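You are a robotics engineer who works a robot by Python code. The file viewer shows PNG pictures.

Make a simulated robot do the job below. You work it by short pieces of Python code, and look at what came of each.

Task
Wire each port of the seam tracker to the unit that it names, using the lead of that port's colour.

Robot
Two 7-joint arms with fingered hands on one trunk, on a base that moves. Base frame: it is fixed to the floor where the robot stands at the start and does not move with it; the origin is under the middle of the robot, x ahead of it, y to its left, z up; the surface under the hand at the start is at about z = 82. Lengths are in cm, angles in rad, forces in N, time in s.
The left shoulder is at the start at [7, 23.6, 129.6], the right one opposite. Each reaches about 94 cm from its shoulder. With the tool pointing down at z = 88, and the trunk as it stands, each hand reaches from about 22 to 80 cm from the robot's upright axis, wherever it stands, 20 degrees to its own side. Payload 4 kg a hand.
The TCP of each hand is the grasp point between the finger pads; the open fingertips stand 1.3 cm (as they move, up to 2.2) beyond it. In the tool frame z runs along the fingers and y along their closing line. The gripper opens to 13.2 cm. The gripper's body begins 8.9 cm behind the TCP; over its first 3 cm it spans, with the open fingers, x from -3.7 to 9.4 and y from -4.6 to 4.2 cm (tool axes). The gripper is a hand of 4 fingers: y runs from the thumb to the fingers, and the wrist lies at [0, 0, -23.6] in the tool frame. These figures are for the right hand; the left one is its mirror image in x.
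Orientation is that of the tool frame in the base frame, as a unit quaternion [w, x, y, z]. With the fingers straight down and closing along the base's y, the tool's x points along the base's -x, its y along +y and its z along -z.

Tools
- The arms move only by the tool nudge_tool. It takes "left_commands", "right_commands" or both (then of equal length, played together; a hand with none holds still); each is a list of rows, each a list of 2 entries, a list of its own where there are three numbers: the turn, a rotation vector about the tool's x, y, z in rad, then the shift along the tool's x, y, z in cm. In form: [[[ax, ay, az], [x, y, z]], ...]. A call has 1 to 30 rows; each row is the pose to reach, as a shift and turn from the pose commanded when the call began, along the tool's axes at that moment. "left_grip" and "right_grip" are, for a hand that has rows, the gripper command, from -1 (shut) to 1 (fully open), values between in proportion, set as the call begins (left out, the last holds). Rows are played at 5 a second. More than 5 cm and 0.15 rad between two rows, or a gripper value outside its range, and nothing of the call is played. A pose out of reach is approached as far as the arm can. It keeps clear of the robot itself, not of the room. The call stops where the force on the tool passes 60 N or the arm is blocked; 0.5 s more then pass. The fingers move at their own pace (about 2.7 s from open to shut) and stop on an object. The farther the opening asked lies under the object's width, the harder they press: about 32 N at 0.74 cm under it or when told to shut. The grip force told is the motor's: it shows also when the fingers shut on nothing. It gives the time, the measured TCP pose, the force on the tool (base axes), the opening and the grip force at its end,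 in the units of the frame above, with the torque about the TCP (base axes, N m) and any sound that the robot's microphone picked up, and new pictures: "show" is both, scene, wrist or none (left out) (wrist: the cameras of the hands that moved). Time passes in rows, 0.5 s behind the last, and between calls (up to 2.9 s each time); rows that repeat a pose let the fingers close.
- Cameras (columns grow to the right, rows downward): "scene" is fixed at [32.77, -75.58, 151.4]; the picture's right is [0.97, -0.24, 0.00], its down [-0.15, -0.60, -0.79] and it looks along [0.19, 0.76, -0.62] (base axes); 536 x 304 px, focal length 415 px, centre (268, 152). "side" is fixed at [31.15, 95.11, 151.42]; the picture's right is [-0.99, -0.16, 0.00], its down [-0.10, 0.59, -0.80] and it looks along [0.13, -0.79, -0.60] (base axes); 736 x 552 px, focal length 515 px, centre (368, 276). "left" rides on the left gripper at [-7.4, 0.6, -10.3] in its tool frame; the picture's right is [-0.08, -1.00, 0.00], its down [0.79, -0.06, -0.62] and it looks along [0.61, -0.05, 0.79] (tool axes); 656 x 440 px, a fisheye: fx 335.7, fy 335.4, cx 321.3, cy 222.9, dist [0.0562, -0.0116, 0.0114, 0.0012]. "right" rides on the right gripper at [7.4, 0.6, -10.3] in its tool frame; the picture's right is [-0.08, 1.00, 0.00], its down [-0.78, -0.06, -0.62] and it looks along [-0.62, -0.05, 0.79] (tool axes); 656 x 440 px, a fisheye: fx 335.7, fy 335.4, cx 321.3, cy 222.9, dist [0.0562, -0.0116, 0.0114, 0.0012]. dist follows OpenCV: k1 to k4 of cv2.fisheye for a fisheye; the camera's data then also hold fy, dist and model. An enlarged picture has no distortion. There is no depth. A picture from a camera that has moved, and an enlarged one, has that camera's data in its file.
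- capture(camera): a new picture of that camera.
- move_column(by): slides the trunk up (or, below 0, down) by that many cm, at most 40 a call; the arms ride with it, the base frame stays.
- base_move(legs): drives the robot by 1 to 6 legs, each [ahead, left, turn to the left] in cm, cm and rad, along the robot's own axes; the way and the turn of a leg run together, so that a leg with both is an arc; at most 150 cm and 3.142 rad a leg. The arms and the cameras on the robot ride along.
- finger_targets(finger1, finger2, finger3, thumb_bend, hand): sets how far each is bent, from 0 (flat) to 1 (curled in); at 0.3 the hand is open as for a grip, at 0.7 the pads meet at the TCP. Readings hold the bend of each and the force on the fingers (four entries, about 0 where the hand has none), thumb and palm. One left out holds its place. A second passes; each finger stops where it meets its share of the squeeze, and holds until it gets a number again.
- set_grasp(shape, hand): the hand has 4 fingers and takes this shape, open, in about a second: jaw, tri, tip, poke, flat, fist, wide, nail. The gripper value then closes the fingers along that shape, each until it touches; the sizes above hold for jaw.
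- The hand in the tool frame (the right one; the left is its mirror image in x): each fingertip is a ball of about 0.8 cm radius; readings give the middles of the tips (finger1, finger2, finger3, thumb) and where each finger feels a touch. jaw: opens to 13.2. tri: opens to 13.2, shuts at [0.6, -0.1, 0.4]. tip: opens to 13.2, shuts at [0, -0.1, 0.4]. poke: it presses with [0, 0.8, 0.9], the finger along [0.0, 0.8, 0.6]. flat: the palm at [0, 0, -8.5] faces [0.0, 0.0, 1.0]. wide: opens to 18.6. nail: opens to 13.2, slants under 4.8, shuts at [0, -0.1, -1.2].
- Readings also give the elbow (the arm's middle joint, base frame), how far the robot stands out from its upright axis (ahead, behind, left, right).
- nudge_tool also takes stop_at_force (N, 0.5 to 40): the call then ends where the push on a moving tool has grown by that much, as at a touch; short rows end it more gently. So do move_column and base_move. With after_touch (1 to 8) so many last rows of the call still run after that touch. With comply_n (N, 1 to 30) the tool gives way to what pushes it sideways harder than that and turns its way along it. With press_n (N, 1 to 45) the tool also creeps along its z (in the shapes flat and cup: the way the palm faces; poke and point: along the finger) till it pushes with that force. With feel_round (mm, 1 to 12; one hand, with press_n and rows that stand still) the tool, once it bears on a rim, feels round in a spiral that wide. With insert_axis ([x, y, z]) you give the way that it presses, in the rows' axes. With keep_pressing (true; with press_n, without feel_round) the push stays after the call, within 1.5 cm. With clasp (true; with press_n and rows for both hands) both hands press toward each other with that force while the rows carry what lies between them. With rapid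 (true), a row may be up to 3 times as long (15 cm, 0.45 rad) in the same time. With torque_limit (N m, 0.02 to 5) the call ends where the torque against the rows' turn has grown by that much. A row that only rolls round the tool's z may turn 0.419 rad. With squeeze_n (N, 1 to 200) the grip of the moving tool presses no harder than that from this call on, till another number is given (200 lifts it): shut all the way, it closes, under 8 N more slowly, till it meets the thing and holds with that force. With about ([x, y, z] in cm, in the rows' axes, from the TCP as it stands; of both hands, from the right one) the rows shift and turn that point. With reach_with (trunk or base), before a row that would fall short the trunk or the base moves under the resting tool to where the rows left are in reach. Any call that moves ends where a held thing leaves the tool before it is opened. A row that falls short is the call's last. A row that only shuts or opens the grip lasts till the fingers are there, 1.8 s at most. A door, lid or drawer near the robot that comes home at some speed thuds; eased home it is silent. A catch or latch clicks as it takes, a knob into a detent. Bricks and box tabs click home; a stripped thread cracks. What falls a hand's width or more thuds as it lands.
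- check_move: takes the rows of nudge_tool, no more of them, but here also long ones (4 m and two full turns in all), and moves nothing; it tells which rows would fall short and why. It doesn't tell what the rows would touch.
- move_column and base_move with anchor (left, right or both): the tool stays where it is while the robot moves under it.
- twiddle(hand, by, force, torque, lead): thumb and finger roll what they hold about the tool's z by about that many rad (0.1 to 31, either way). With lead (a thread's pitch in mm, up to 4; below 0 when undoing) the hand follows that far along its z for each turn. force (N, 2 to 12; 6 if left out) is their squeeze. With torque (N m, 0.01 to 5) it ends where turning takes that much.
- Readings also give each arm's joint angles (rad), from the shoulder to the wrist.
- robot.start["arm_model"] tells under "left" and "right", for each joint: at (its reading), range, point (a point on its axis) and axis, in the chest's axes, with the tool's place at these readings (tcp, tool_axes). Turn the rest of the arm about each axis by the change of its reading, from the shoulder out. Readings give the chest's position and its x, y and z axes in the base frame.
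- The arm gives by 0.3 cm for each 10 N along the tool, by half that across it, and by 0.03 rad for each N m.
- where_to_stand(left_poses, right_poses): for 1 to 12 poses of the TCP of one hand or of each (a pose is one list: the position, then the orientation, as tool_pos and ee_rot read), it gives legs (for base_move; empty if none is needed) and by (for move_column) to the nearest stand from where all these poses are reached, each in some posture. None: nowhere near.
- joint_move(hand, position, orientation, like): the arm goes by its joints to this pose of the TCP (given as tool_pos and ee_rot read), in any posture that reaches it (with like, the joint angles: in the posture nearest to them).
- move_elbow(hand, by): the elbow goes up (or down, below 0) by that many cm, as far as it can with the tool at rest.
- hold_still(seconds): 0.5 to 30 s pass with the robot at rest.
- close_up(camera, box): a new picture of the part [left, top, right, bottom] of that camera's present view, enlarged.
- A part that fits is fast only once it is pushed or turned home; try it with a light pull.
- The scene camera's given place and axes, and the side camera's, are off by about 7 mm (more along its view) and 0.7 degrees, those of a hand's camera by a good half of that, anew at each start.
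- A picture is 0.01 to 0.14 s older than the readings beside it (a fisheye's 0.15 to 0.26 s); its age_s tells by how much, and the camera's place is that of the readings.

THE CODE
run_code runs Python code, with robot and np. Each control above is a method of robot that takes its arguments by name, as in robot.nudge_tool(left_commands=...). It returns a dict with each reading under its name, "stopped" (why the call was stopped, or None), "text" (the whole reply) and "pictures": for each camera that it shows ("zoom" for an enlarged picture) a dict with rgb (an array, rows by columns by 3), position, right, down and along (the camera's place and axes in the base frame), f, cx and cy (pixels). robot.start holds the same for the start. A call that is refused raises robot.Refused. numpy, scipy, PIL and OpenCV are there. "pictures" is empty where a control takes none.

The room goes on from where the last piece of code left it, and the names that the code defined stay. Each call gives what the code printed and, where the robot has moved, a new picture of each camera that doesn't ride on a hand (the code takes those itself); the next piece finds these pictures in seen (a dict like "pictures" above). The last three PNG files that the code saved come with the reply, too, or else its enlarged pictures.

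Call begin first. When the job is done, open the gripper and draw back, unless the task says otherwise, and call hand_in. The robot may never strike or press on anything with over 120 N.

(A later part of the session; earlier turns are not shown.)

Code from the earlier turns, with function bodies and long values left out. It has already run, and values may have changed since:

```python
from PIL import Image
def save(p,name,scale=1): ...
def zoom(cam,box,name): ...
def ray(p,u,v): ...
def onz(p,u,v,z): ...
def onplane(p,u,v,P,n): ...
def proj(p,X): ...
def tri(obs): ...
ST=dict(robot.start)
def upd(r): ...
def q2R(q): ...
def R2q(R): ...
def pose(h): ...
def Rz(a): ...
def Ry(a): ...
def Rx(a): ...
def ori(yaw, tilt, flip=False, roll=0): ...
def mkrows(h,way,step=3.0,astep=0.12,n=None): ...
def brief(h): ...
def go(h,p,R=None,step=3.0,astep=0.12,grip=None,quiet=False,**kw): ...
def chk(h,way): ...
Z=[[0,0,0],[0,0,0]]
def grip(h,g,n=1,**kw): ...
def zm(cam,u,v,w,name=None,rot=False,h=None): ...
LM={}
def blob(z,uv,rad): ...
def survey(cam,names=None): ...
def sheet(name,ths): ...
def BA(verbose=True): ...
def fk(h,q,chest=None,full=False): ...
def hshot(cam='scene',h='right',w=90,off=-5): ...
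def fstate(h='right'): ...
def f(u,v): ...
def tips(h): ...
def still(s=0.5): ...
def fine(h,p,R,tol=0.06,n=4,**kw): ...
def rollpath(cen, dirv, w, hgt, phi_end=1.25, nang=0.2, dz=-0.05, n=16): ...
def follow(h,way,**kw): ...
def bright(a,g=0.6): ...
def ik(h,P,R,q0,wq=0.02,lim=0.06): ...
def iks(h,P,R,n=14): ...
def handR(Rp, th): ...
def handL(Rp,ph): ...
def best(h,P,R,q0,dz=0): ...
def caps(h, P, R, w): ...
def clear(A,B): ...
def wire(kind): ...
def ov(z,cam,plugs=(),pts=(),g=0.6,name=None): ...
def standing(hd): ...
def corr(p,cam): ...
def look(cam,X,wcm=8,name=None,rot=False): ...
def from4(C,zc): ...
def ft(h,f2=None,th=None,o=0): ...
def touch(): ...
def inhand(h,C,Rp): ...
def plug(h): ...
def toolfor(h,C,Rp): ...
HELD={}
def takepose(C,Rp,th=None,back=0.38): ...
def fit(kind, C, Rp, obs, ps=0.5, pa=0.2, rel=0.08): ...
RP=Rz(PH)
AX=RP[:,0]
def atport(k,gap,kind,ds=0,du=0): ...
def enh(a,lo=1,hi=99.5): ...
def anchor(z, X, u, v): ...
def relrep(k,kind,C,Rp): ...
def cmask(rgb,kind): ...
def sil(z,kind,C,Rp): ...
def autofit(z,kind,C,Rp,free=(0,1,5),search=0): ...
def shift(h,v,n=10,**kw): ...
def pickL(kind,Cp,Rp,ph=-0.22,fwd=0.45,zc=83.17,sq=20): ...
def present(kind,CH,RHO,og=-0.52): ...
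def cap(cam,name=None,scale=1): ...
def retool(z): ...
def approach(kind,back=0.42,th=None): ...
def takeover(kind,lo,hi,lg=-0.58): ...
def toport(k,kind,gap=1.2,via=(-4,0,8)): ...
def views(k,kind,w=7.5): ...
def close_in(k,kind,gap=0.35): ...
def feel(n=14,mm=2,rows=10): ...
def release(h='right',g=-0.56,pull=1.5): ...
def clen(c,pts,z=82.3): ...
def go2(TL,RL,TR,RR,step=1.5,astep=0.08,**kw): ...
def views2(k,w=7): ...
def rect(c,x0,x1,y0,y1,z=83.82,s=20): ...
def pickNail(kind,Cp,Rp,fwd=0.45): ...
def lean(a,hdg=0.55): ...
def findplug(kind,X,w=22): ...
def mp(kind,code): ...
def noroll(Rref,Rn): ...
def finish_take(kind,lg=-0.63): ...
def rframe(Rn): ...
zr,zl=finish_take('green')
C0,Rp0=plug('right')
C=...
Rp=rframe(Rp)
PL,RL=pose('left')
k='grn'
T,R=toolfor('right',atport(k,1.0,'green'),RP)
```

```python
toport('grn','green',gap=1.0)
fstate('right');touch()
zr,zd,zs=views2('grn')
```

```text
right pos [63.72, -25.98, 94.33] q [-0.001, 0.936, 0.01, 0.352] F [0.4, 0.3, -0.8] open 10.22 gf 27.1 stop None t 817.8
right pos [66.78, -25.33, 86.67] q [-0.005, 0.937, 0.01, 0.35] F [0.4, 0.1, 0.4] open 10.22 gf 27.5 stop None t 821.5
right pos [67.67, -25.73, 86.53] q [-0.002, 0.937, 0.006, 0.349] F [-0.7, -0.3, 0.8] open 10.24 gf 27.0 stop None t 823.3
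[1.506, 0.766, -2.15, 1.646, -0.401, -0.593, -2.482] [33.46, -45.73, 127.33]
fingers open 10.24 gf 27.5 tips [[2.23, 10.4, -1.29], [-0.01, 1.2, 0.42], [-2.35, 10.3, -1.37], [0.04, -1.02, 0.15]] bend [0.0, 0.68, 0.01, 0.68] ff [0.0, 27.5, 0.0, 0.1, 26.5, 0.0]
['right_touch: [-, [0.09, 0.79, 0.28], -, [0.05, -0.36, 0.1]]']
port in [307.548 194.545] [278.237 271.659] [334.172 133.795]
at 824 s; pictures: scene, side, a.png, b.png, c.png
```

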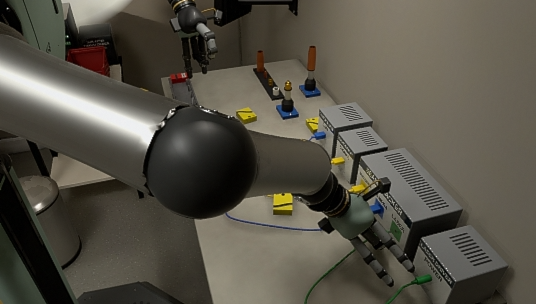

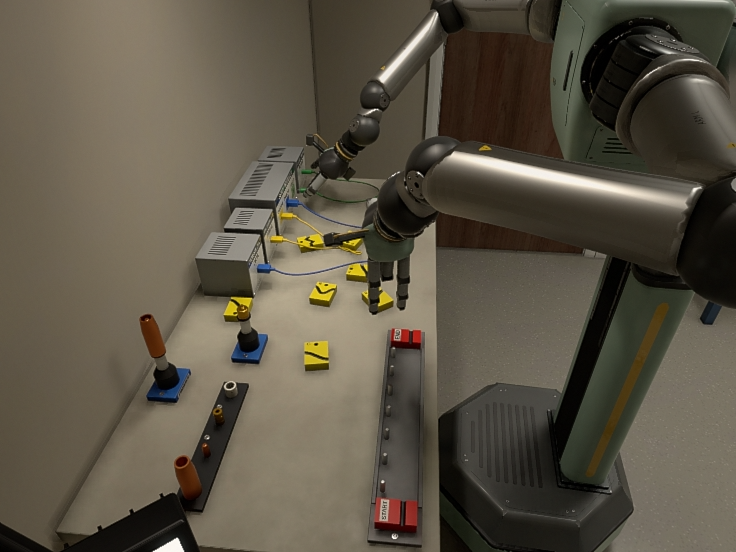

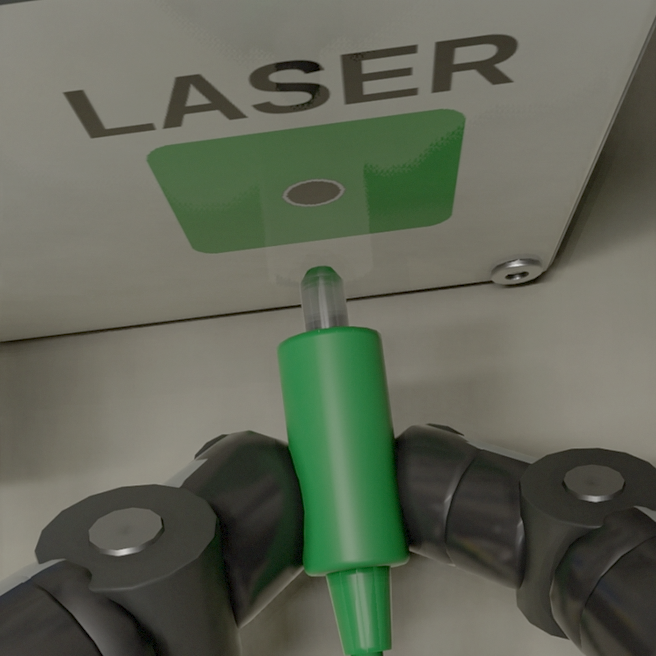

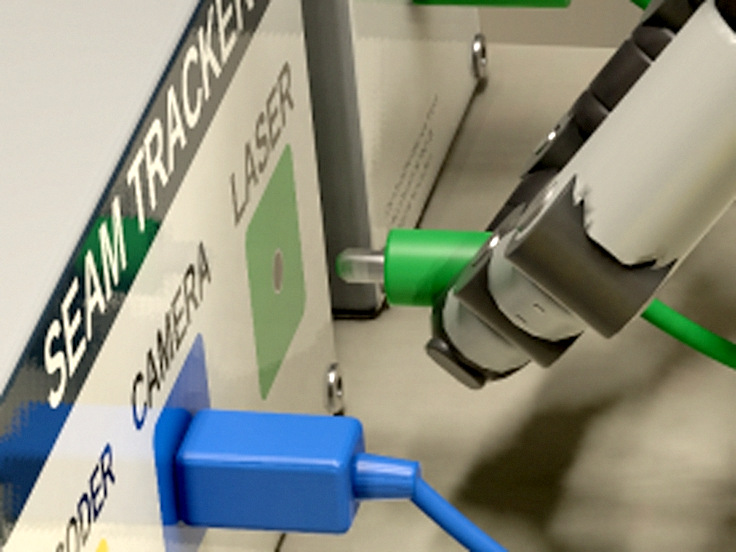

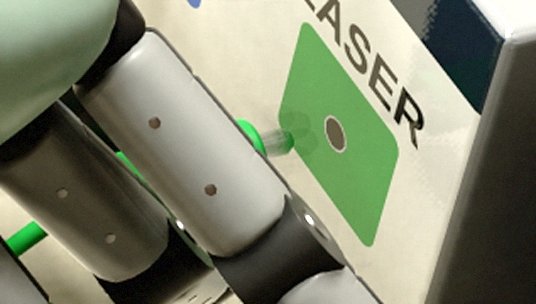

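```python
k='grn'
C0,Rp0=plug('right')
ar=anchor(zr,LM[k],314,193); ad=anchor(zd,LM[k],278,271); as_=anchor(zs,LM[k],336,133)
C,Rp=fit('green',C0,Rp0,[(ar,[(('n',0,0),321,287),(('f',1,0),278,349),(('f',-1,0),382,339),(('r',1,0),304,570),(('r',-1,0),410,559),(('e',0,0),369,648)]),
 (ad,[(('n',0,0),352,265),(('f',0,0),390,267),(('t',0,0),337,265)]),(as_,[(('n',0,0),282,141)])],rel=0.02,pa=0.05)
relrep(k,'green',C0,Rp0);relrep(k,'green',C,Rp)
Rp=rframe(Rp);HELD['right']=inhand('right',C,Rp)
close_in(k,'green',0.3)
zr,zd,zs=views2('grn')
```

```text
anchor shift [-0.014  0.082 -0.001]
anchor shift [-0.004  0.004 -0.01 ]
anchor shift [-0.035  0.004 -0.018]
shift(a,s,u) [ 0.007  0.087 -0.032] turn [ 0.011 -0.015  0.02 ] off [ 0.015  0.005 -0.002  0.008 -0.004  0.002] rms 0.037
nose rel port (ahead,left,up) [-1.077 -0.108  0.189] roll,pitch(down+),yaw [-0.     0.002 -0.006]
nose rel port (ahead,left,up) [-1.071  0.024  0.192] roll,pitch(down+),yaw [ 0.011 -0.013  0.014]
right pos [68.44, -25.65, 86.33] q [0.0, 0.939, -0.003, 0.344] F [1.1, -0.3, -0.2] open 10.24 gf 26.4 stop None t 825.4
nose rel port (ahead,left,up) [-0.319  0.001 -0.04 ] roll,pitch(down+),yaw [ 0.002 -0.002 -0.004]
port in [313.094 216.731] [294.237 271.659] [323.972 133.795]
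at 826 s; pictures: scene, side, a.png, b.png, c.png
```

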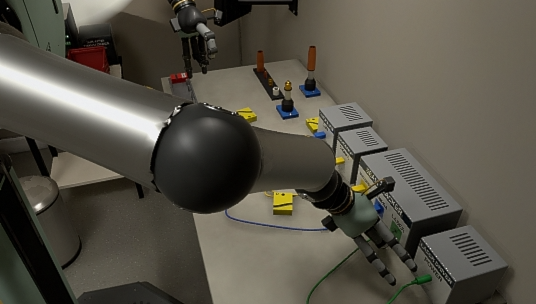

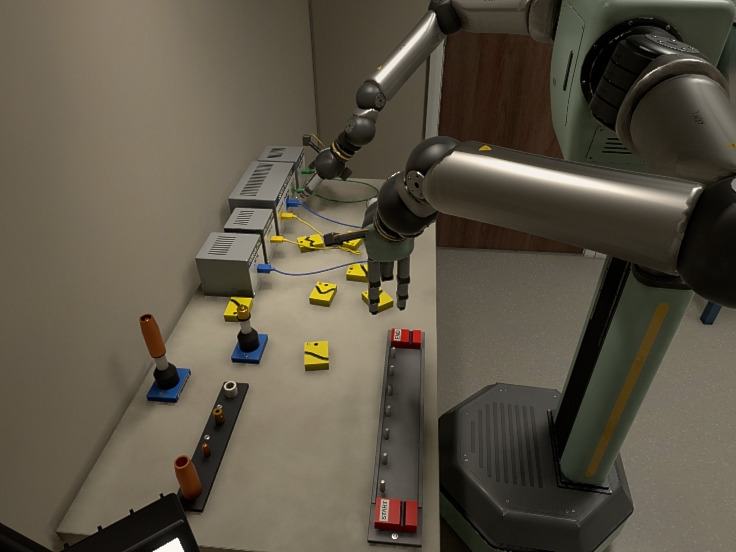

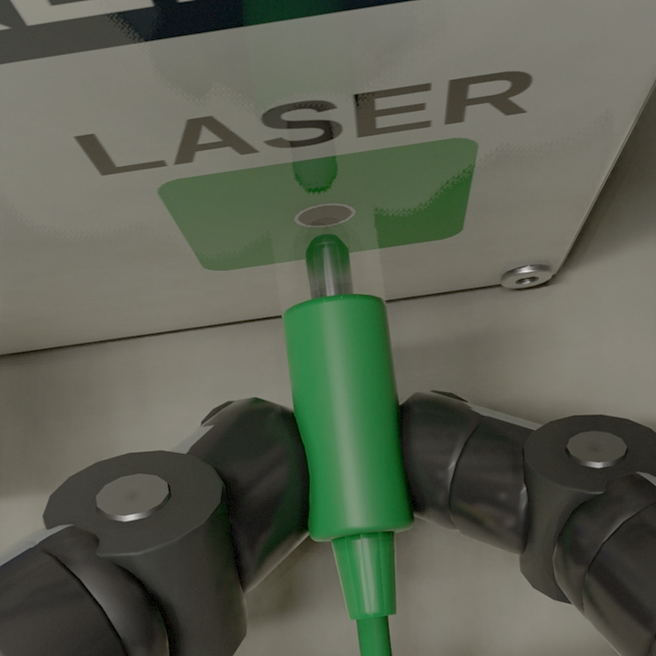

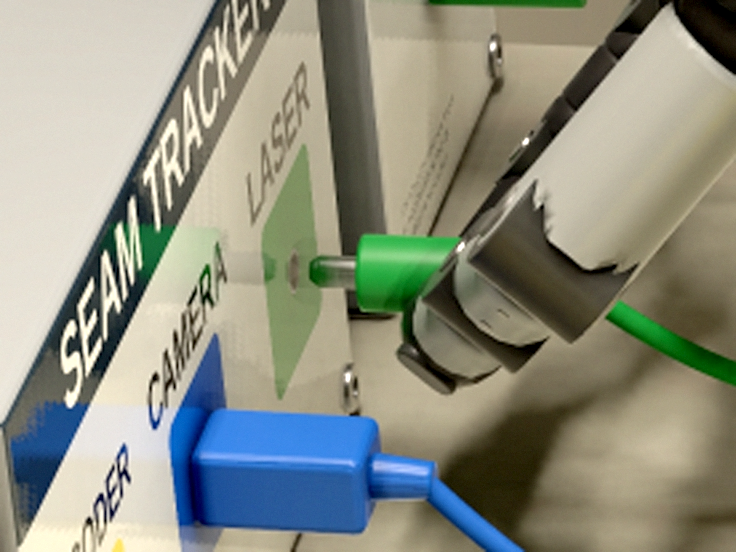

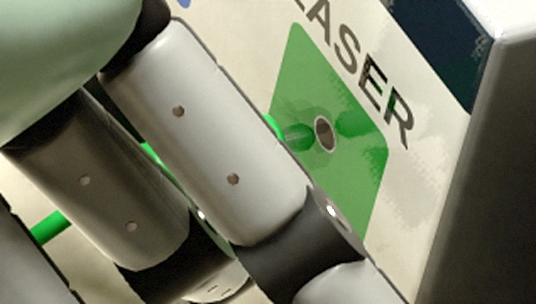

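```python
P0=pose('right')[0]
r=shift('right',AX*1.2,16,stop_at_force=5)
print((pose('right')[0]-P0)@RP)
zr,zd,zs=views2('grn')
```

```text
right pos [69.04, -25.62, 86.49] q [0.002, 0.939, -0.002, 0.343] F [-0.2, 1.5, 0.1] open 10.2 gf 27.7 stop stopped in row 12 (right hand): the force on the tool changed by as much as was asked; the commanded pose now lies on the row's line, as far along as the tool got t 828.9
[ 0.611 -0.009  0.16 ]
port in [317.005 238.681] [310.237 271.659] [313.872 143.895]
at 829 s; pictures: scene, side, a.png, b.png, c.png
```

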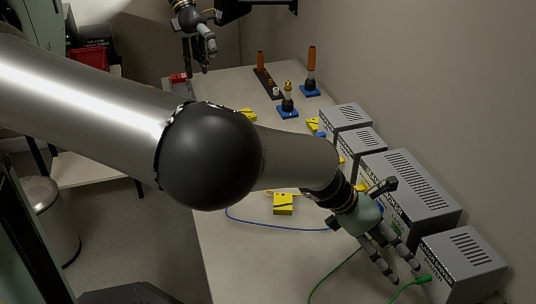

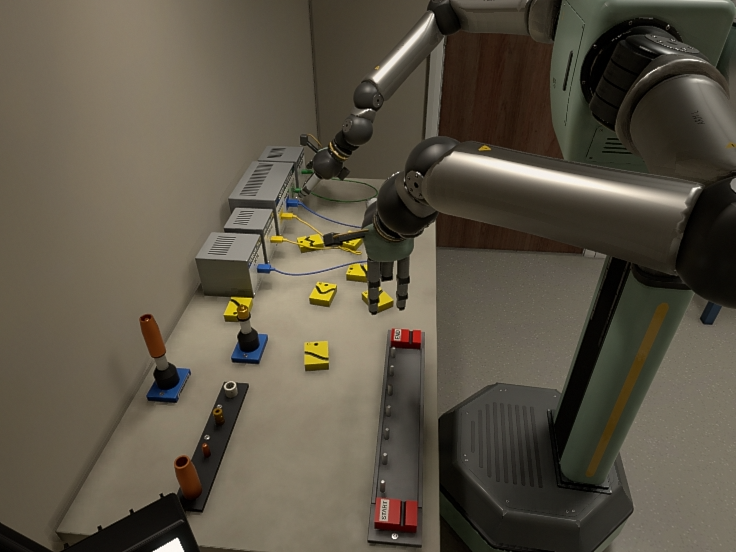

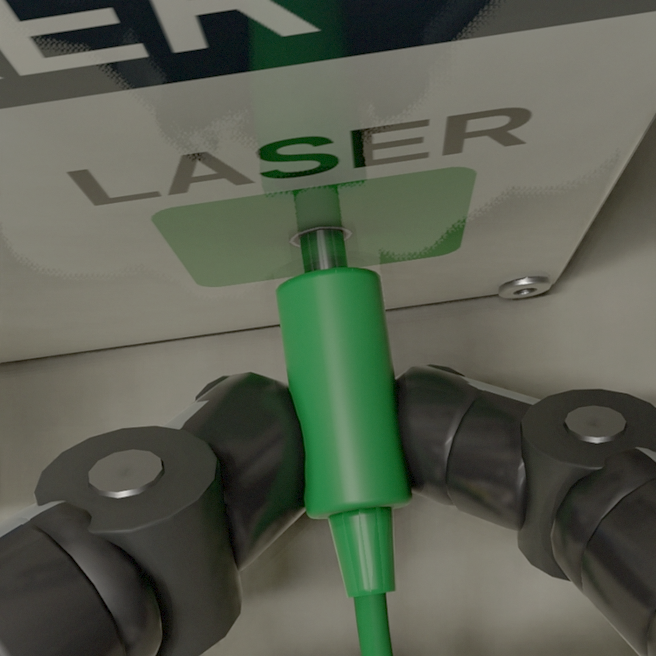

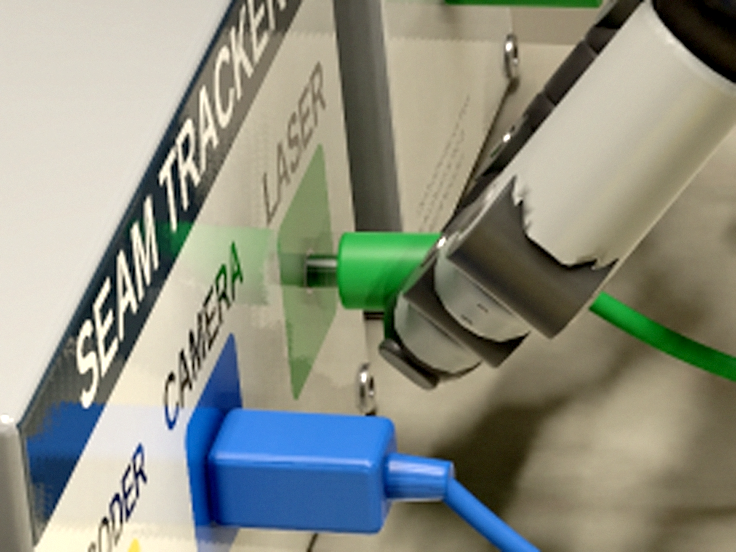

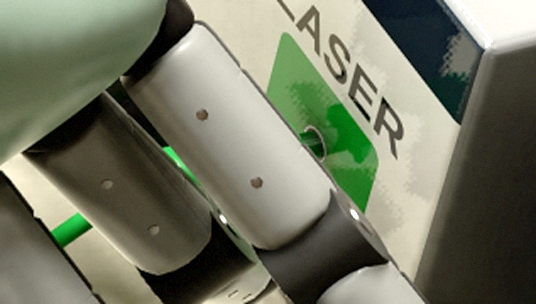

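```python
P0=pose('right')[0]
r=shift('right',AX*1.2,20,stop_at_force=15)
print((pose('right')[0]-P0)@RP);touch();fstate('right')
zr,zd,zs=views2('grn')
```

```text
right pos [69.79, -25.51, 86.27] q [0.002, 0.94, -0.001, 0.34] F [-10.9, -0.1, 0.1] open 10.18 gf 28.7 stop None t 833.1
['heard: snap']
[ 0.755  0.062 -0.22 ]
['right_touch: [-, [0.1, 0.77, 0.15], -, [0.05, -0.31, 0.06]]', 'heard: snap']
fingers open 10.18 gf 28.7 tips [[2.23, 10.4, -1.29], [-0.01, 1.2, 0.42], [-2.35, 10.3, -1.37], [-0.03, -0.97, 0.05]] bend [0.0, 0.68, 0.01, 0.68] ff [0.0, 28.7, 0.1, 0.0, 28.8, 0.0]
port in [322.189 262.737] [326.237 271.659] [293.572 143.895]
at 833 s; pictures: scene, side, a.png, b.png, c.png
```

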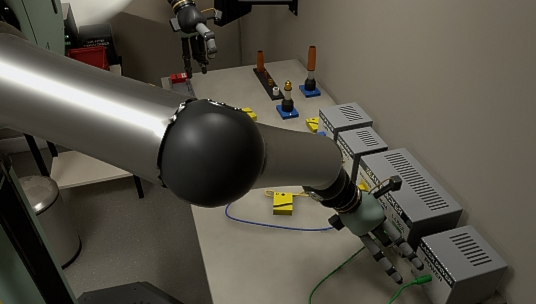

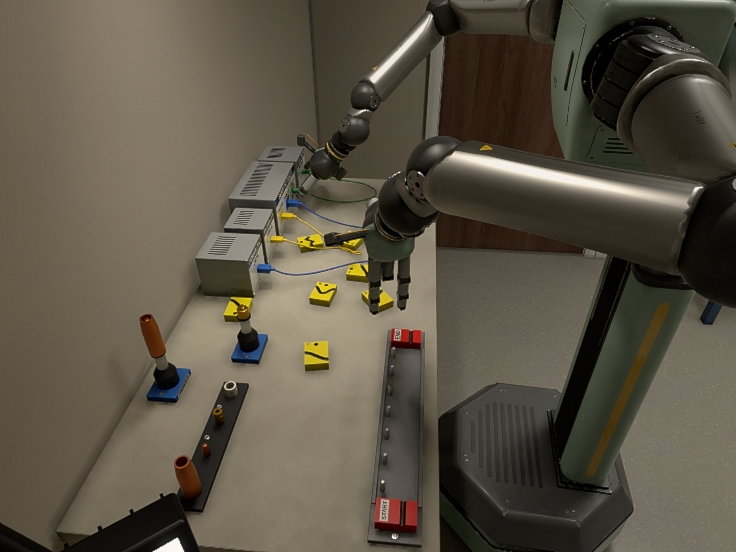

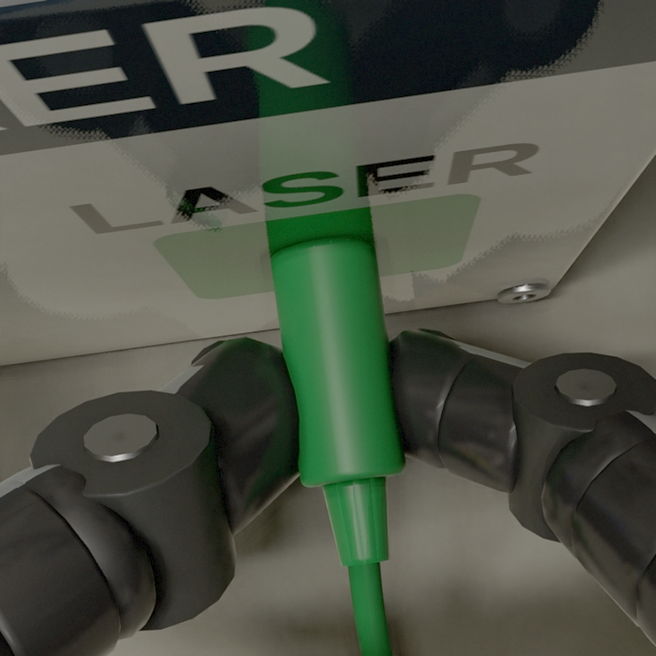

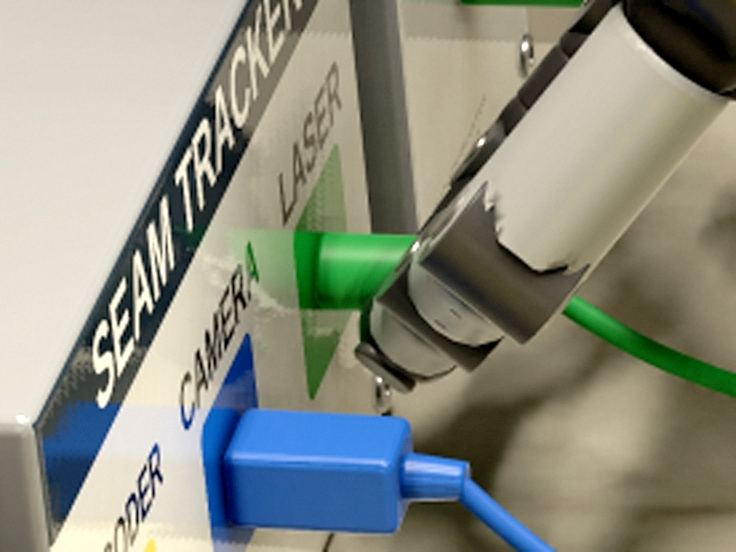

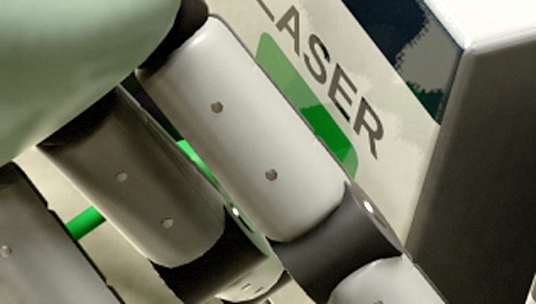

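```python
release()
go('right',[56,-25,103],None,step=1.5)
still()
zr=look('right',LM['grn']+np.array([0,-2,0]),30);Image.fromarray(enh(zr['rgb'])).save('a.png')
zd=look('side',LM['grn']-AX*1.5,14);Image.fromarray(enh(zd['rgb'])).save('b.png')
```

```text
pull 2.2 moved -0.17
tip open 3.01 gf 0.1 tips [[2.31, 10.27, -1.16], [0.01, 2.3, 0.45], [-2.31, 10.01, -0.92], [-0.06, -2.4, 0.35]] bend [0.0, 0.61, 0.02, 0.61] ff [0.1, 0.0, 0.0, 0.0, 0.0, 0.0]
right pos [68.23, -25.72, 89.32] q [0.001, 0.94, -0.002, 0.342] F [-0.9, 0.0, 0.8] open 3.01 gf 0.1 stop None t 843.2
right pos [66.48, -25.57, 93.88] q [0.001, 0.94, -0.003, 0.342] F [0.1, -0.9, -0.7] open 3.01 gf 0.0 stop None t 844.6
right pos [55.68, -25.05, 102.9] q [0.001, 0.939, -0.003, 0.344] F [-0.9, 0.2, 0.4] open 3.01 gf 0.2 stop None t 846.9
at 847 s; pictures: scene, side, a.png, b.png
```

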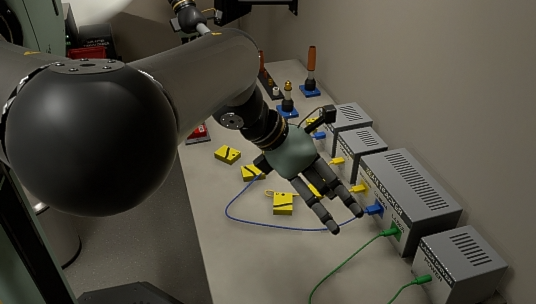

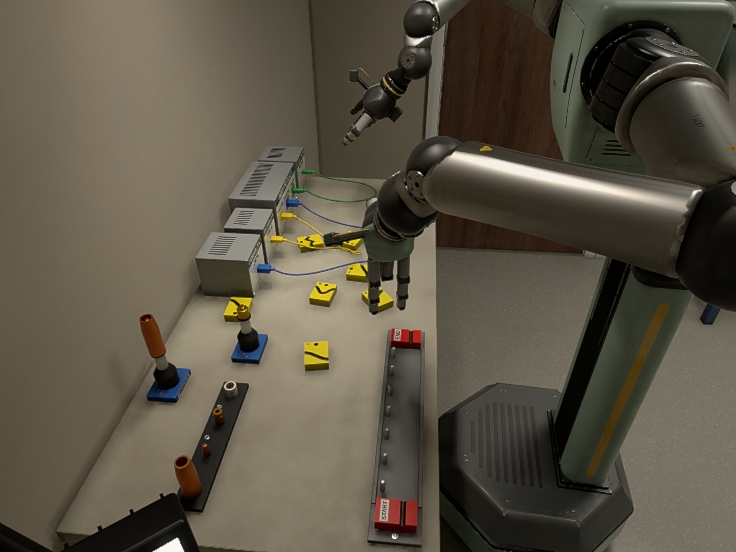

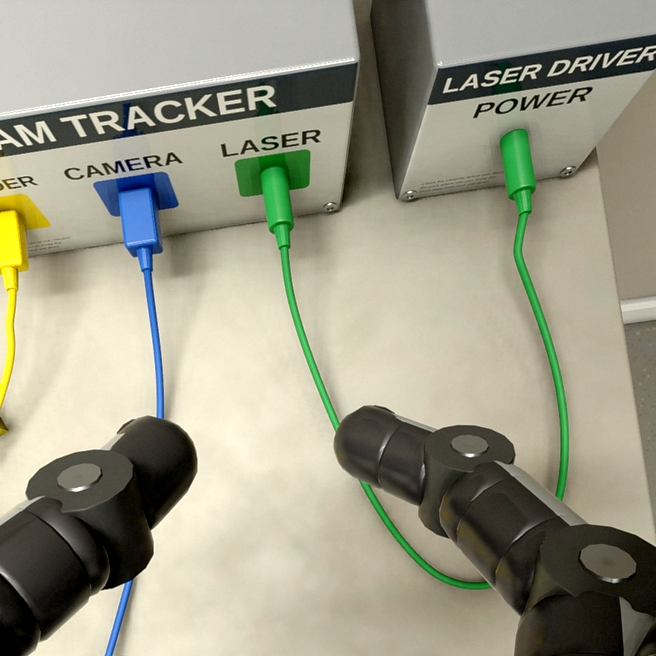

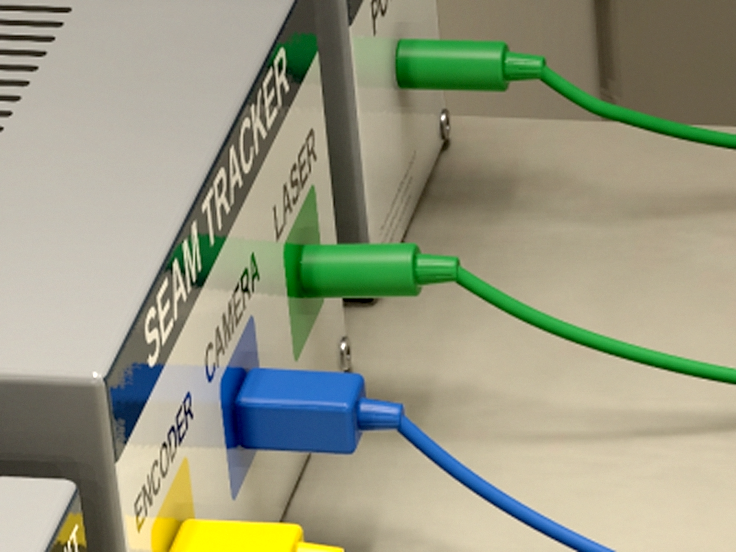

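```python
go('right',[53,-4,104],None,step=2)
still()
zr=look('right',LM['encsig']+np.array([-1,0,0]),38);Image.fromarray(enh(zr['rgb'])).save('a.png')
zd=look('side',(LM['encsig']+LM['yel'])/2-AX*1.5,14);Image.fromarray(enh(zd['rgb'])).save('b.png')
zd=look('side',LM['camdata']-AX*1.5,12);Image.fromarray(enh(zd['rgb'])).save('c.png')
```

```text
right pos [53.2, -3.9, 104.0] q [0.001, 0.939, -0.002, 0.343] F [-0.3, 0.3, -0.8] open 3.01 gf 0.0 stop None t 850.2
at 851 s; pictures: scene, side, a.png, b.png, c.png
```

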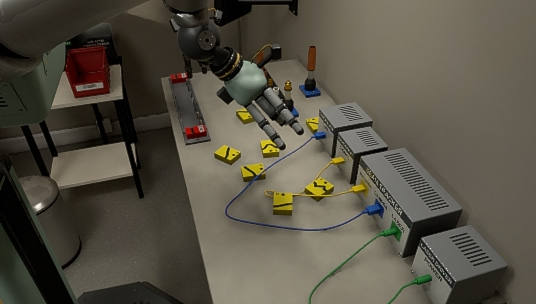

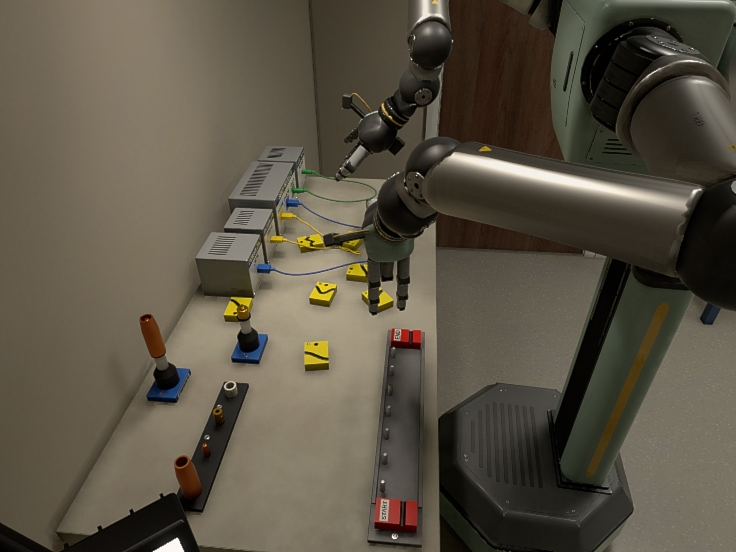

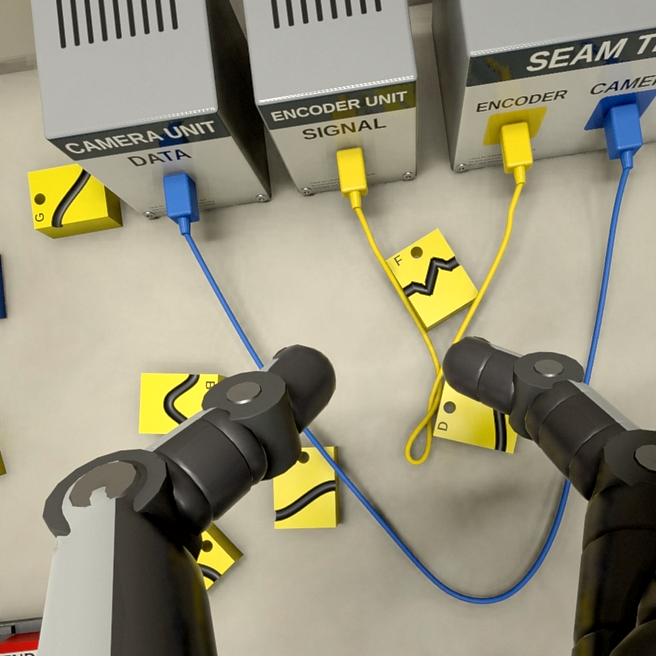

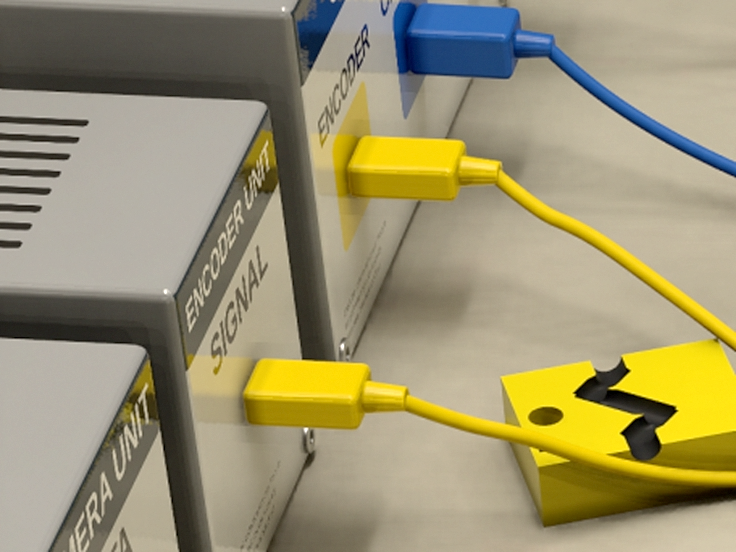

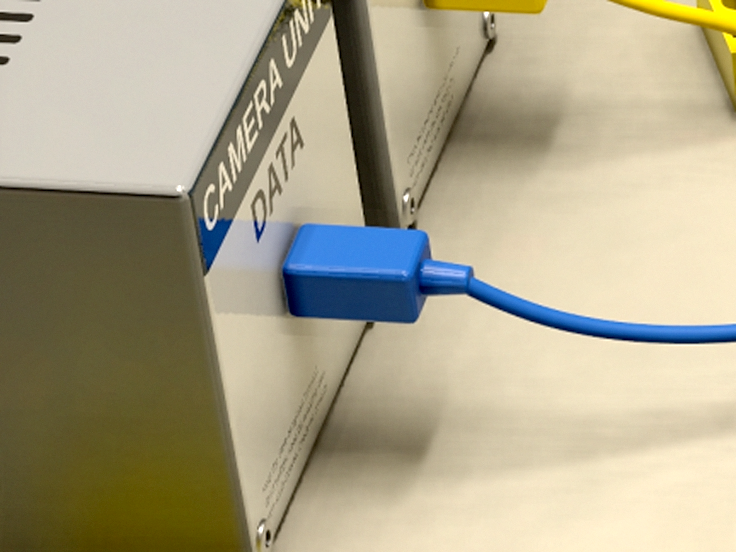

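```python
print(robot.start['left_tool_pos'],robot.start['right_tool_pos'])
print(chk('right',[(np.array([42,-28,108.]),pose('right')[1])])[:200])
print(chk('left',[(np.array([38,32,110.]),pose('left')[1])])[:200])
go('right',[42,-28,108],None,step=2.5)
go('left',[38,32,110],None,step=2.5)
upd(robot.set_grasp(shape='jaw',hand='right'));upd(robot.set_grasp(shape='jaw',hand='left'))
r=upd(robot.nudge_tool(left_commands=[Z]*3,right_commands=[Z]*3,left_grip=1,right_grip=1))
r=upd(robot.hold_still(seconds=3));brief('left');brief('right')
s1=robot.capture(camera='side')['pictures']['side']['rgb'];s0=robot.start['pictures']['side']['rgb']
c1=robot.capture(camera='scene')['pictures']['scene']['rgb'];c0=robot.start['pictures']['scene']['rgb']
A=np.hstack([s0[130:550,120:450],s1[130:550,120:450]]);Image.fromarray(A).resize((A.shape[1]*2,A.shape[0]*2),Image.LANCZOS).save('a.png')
B=np.hstack([c0[30:,150:520],c1[30:,150:520]]);Image.fromarray(B).resize((B.shape[1]*2,B.shape[0]*2),Image.LANCZOS).save('b.png')
```

```text
[31.7, 46.34, 116.64] [47.98, 7.35, 113.53]
right hand would fall short: row 1 (row 1: joint 4, 5 at its end (1 is at the shoulder); short by 13.5 cm and 0.0 rad; the last pose is in reach with the trunk moved by -25.0 cm; with reach_with the r
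every row is in reach
left fingertips at the last pose, as now bent (base frame): [[37.0, 40.4, 103.8], [37.2, 33.9, 109.5], [32.7, 38.7, 103.8], [38.3, 31.3, 112.5]]
right pos [47.65, -15.64, 105.92] q [-0.001, 0.939, 0.0, 0.343] F [0.8, -0.8, -0.9] open 3.01 gf 0.0 stop None t 852.4
left pos [38.19, 32.0, 109.99] q [0.075, -0.184, 0.908, -0.369] F [0.2, 1.0, 0.0] open 2.49 gf 0.0 stop None t 853.8
left pos [38.21, 31.92, 109.95] q [0.074, -0.182, 0.909, -0.368] F [-0.4, -1.0, 0.3] open 13.2 gf 0.1 stop None t 860.2
right pos [47.67, -15.64, 105.91] q [-0.001, 0.939, -0.001, 0.343] F [-0.7, 0.8, -0.4] open 13.12 gf 0.0 stop None t 860.2
at 860 s; pictures: scene, side, a.png, b.png
```

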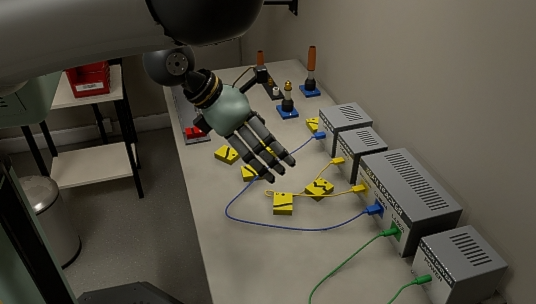

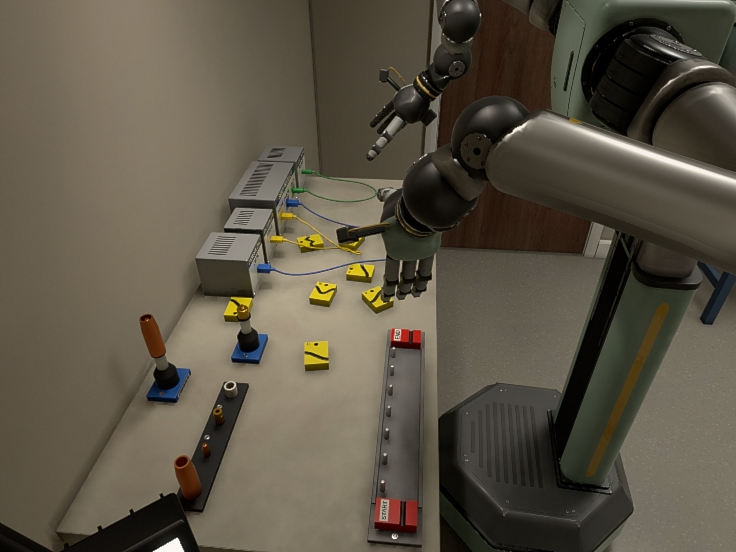

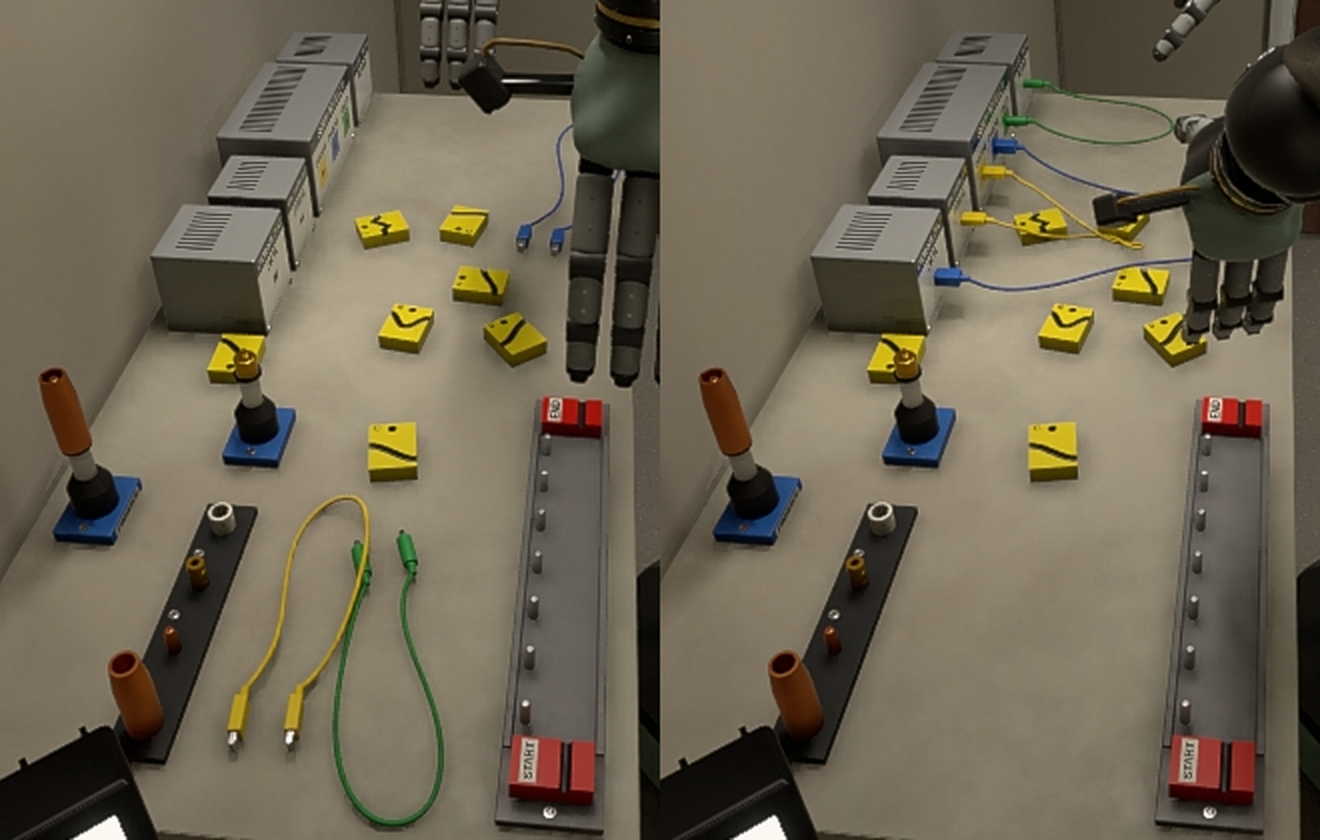

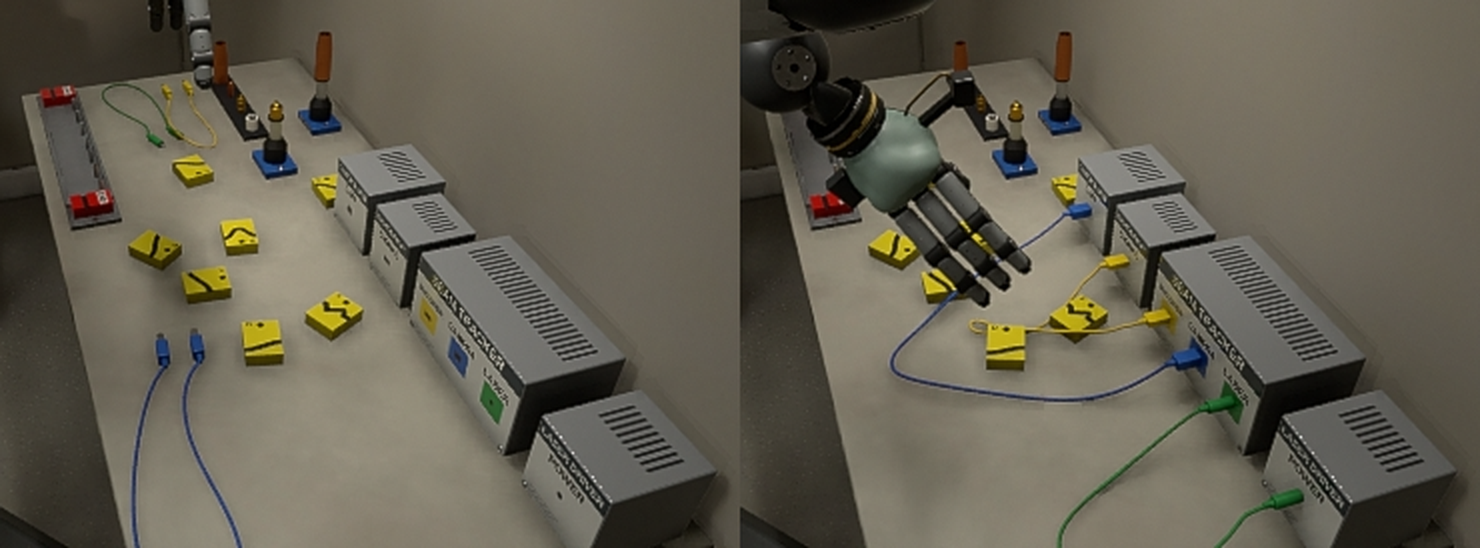

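```python
R=pose('right')[1]
for p in ([53,-15,107],[54,-12,108],[52,-8,106]):
    t=chk('right',[(np.array(p,float),R)]).split('\n')[0];print(p,t[:120])
    if t.startswith('every'):
        go('right',p,None,step=1.5);break
r=upd(robot.hold_still(seconds=2));brief('left');brief('right');print(ST['right_joint angles']);touch()
zd=look('scene',LM['yel']+np.array([-4,-2,0]),45);Image.fromarray(enh(zd['rgb'])).save('a.png')
```

```text
[53, -15, 107] every row is in reach
right pos [53.11, -15.13, 106.87] q [0.001, 0.94, -0.001, 0.342] F [-0.3, 0.2, 0.0] open 13.12 gf 0.0 stop None t 861.3
left pos [38.21, 31.92, 109.95] q [0.074, -0.182, 0.909, -0.368] F [-0.8, -0.1, 0.2] open 13.2 gf 0.1 stop None t 863.3
right pos [53.08, -15.11, 106.91] q [0.001, 0.94, -0.001, 0.342] F [0.7, -0.2, 0.2] open 13.12 gf 0.1 stop None t 863.3
[2.028, 0.6, -2.039, 2.339, -1.257, -0.562, -1.442]
[]
at 863 s; pictures: scene, side, a.png
```

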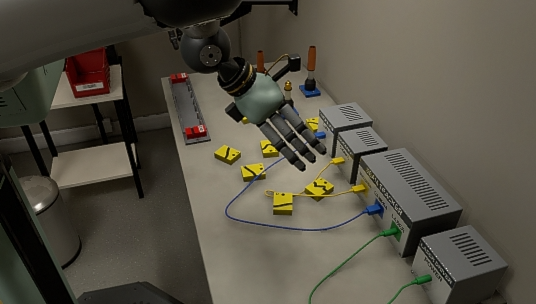

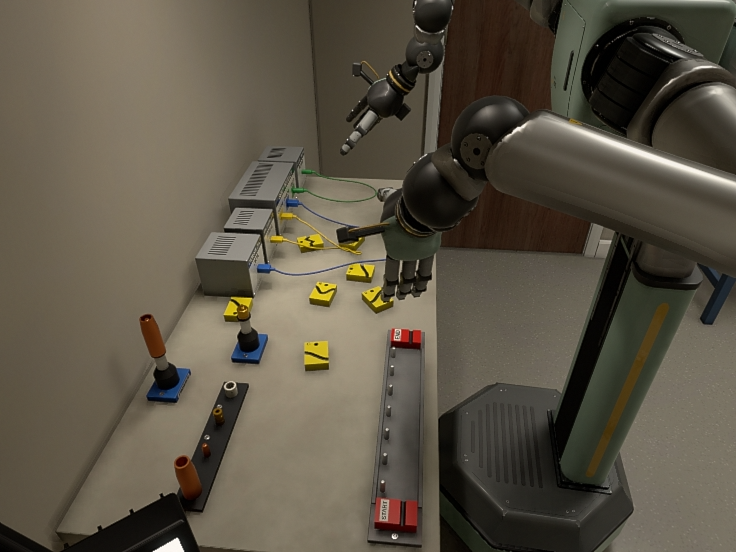

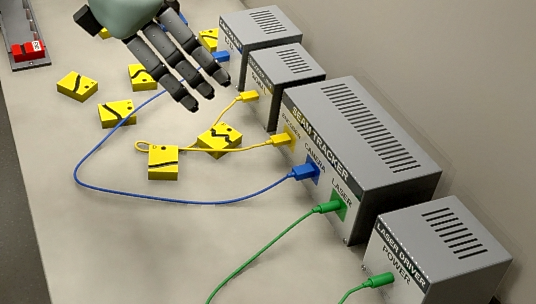

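Request:
hand_in()

```text
Handed in.
```

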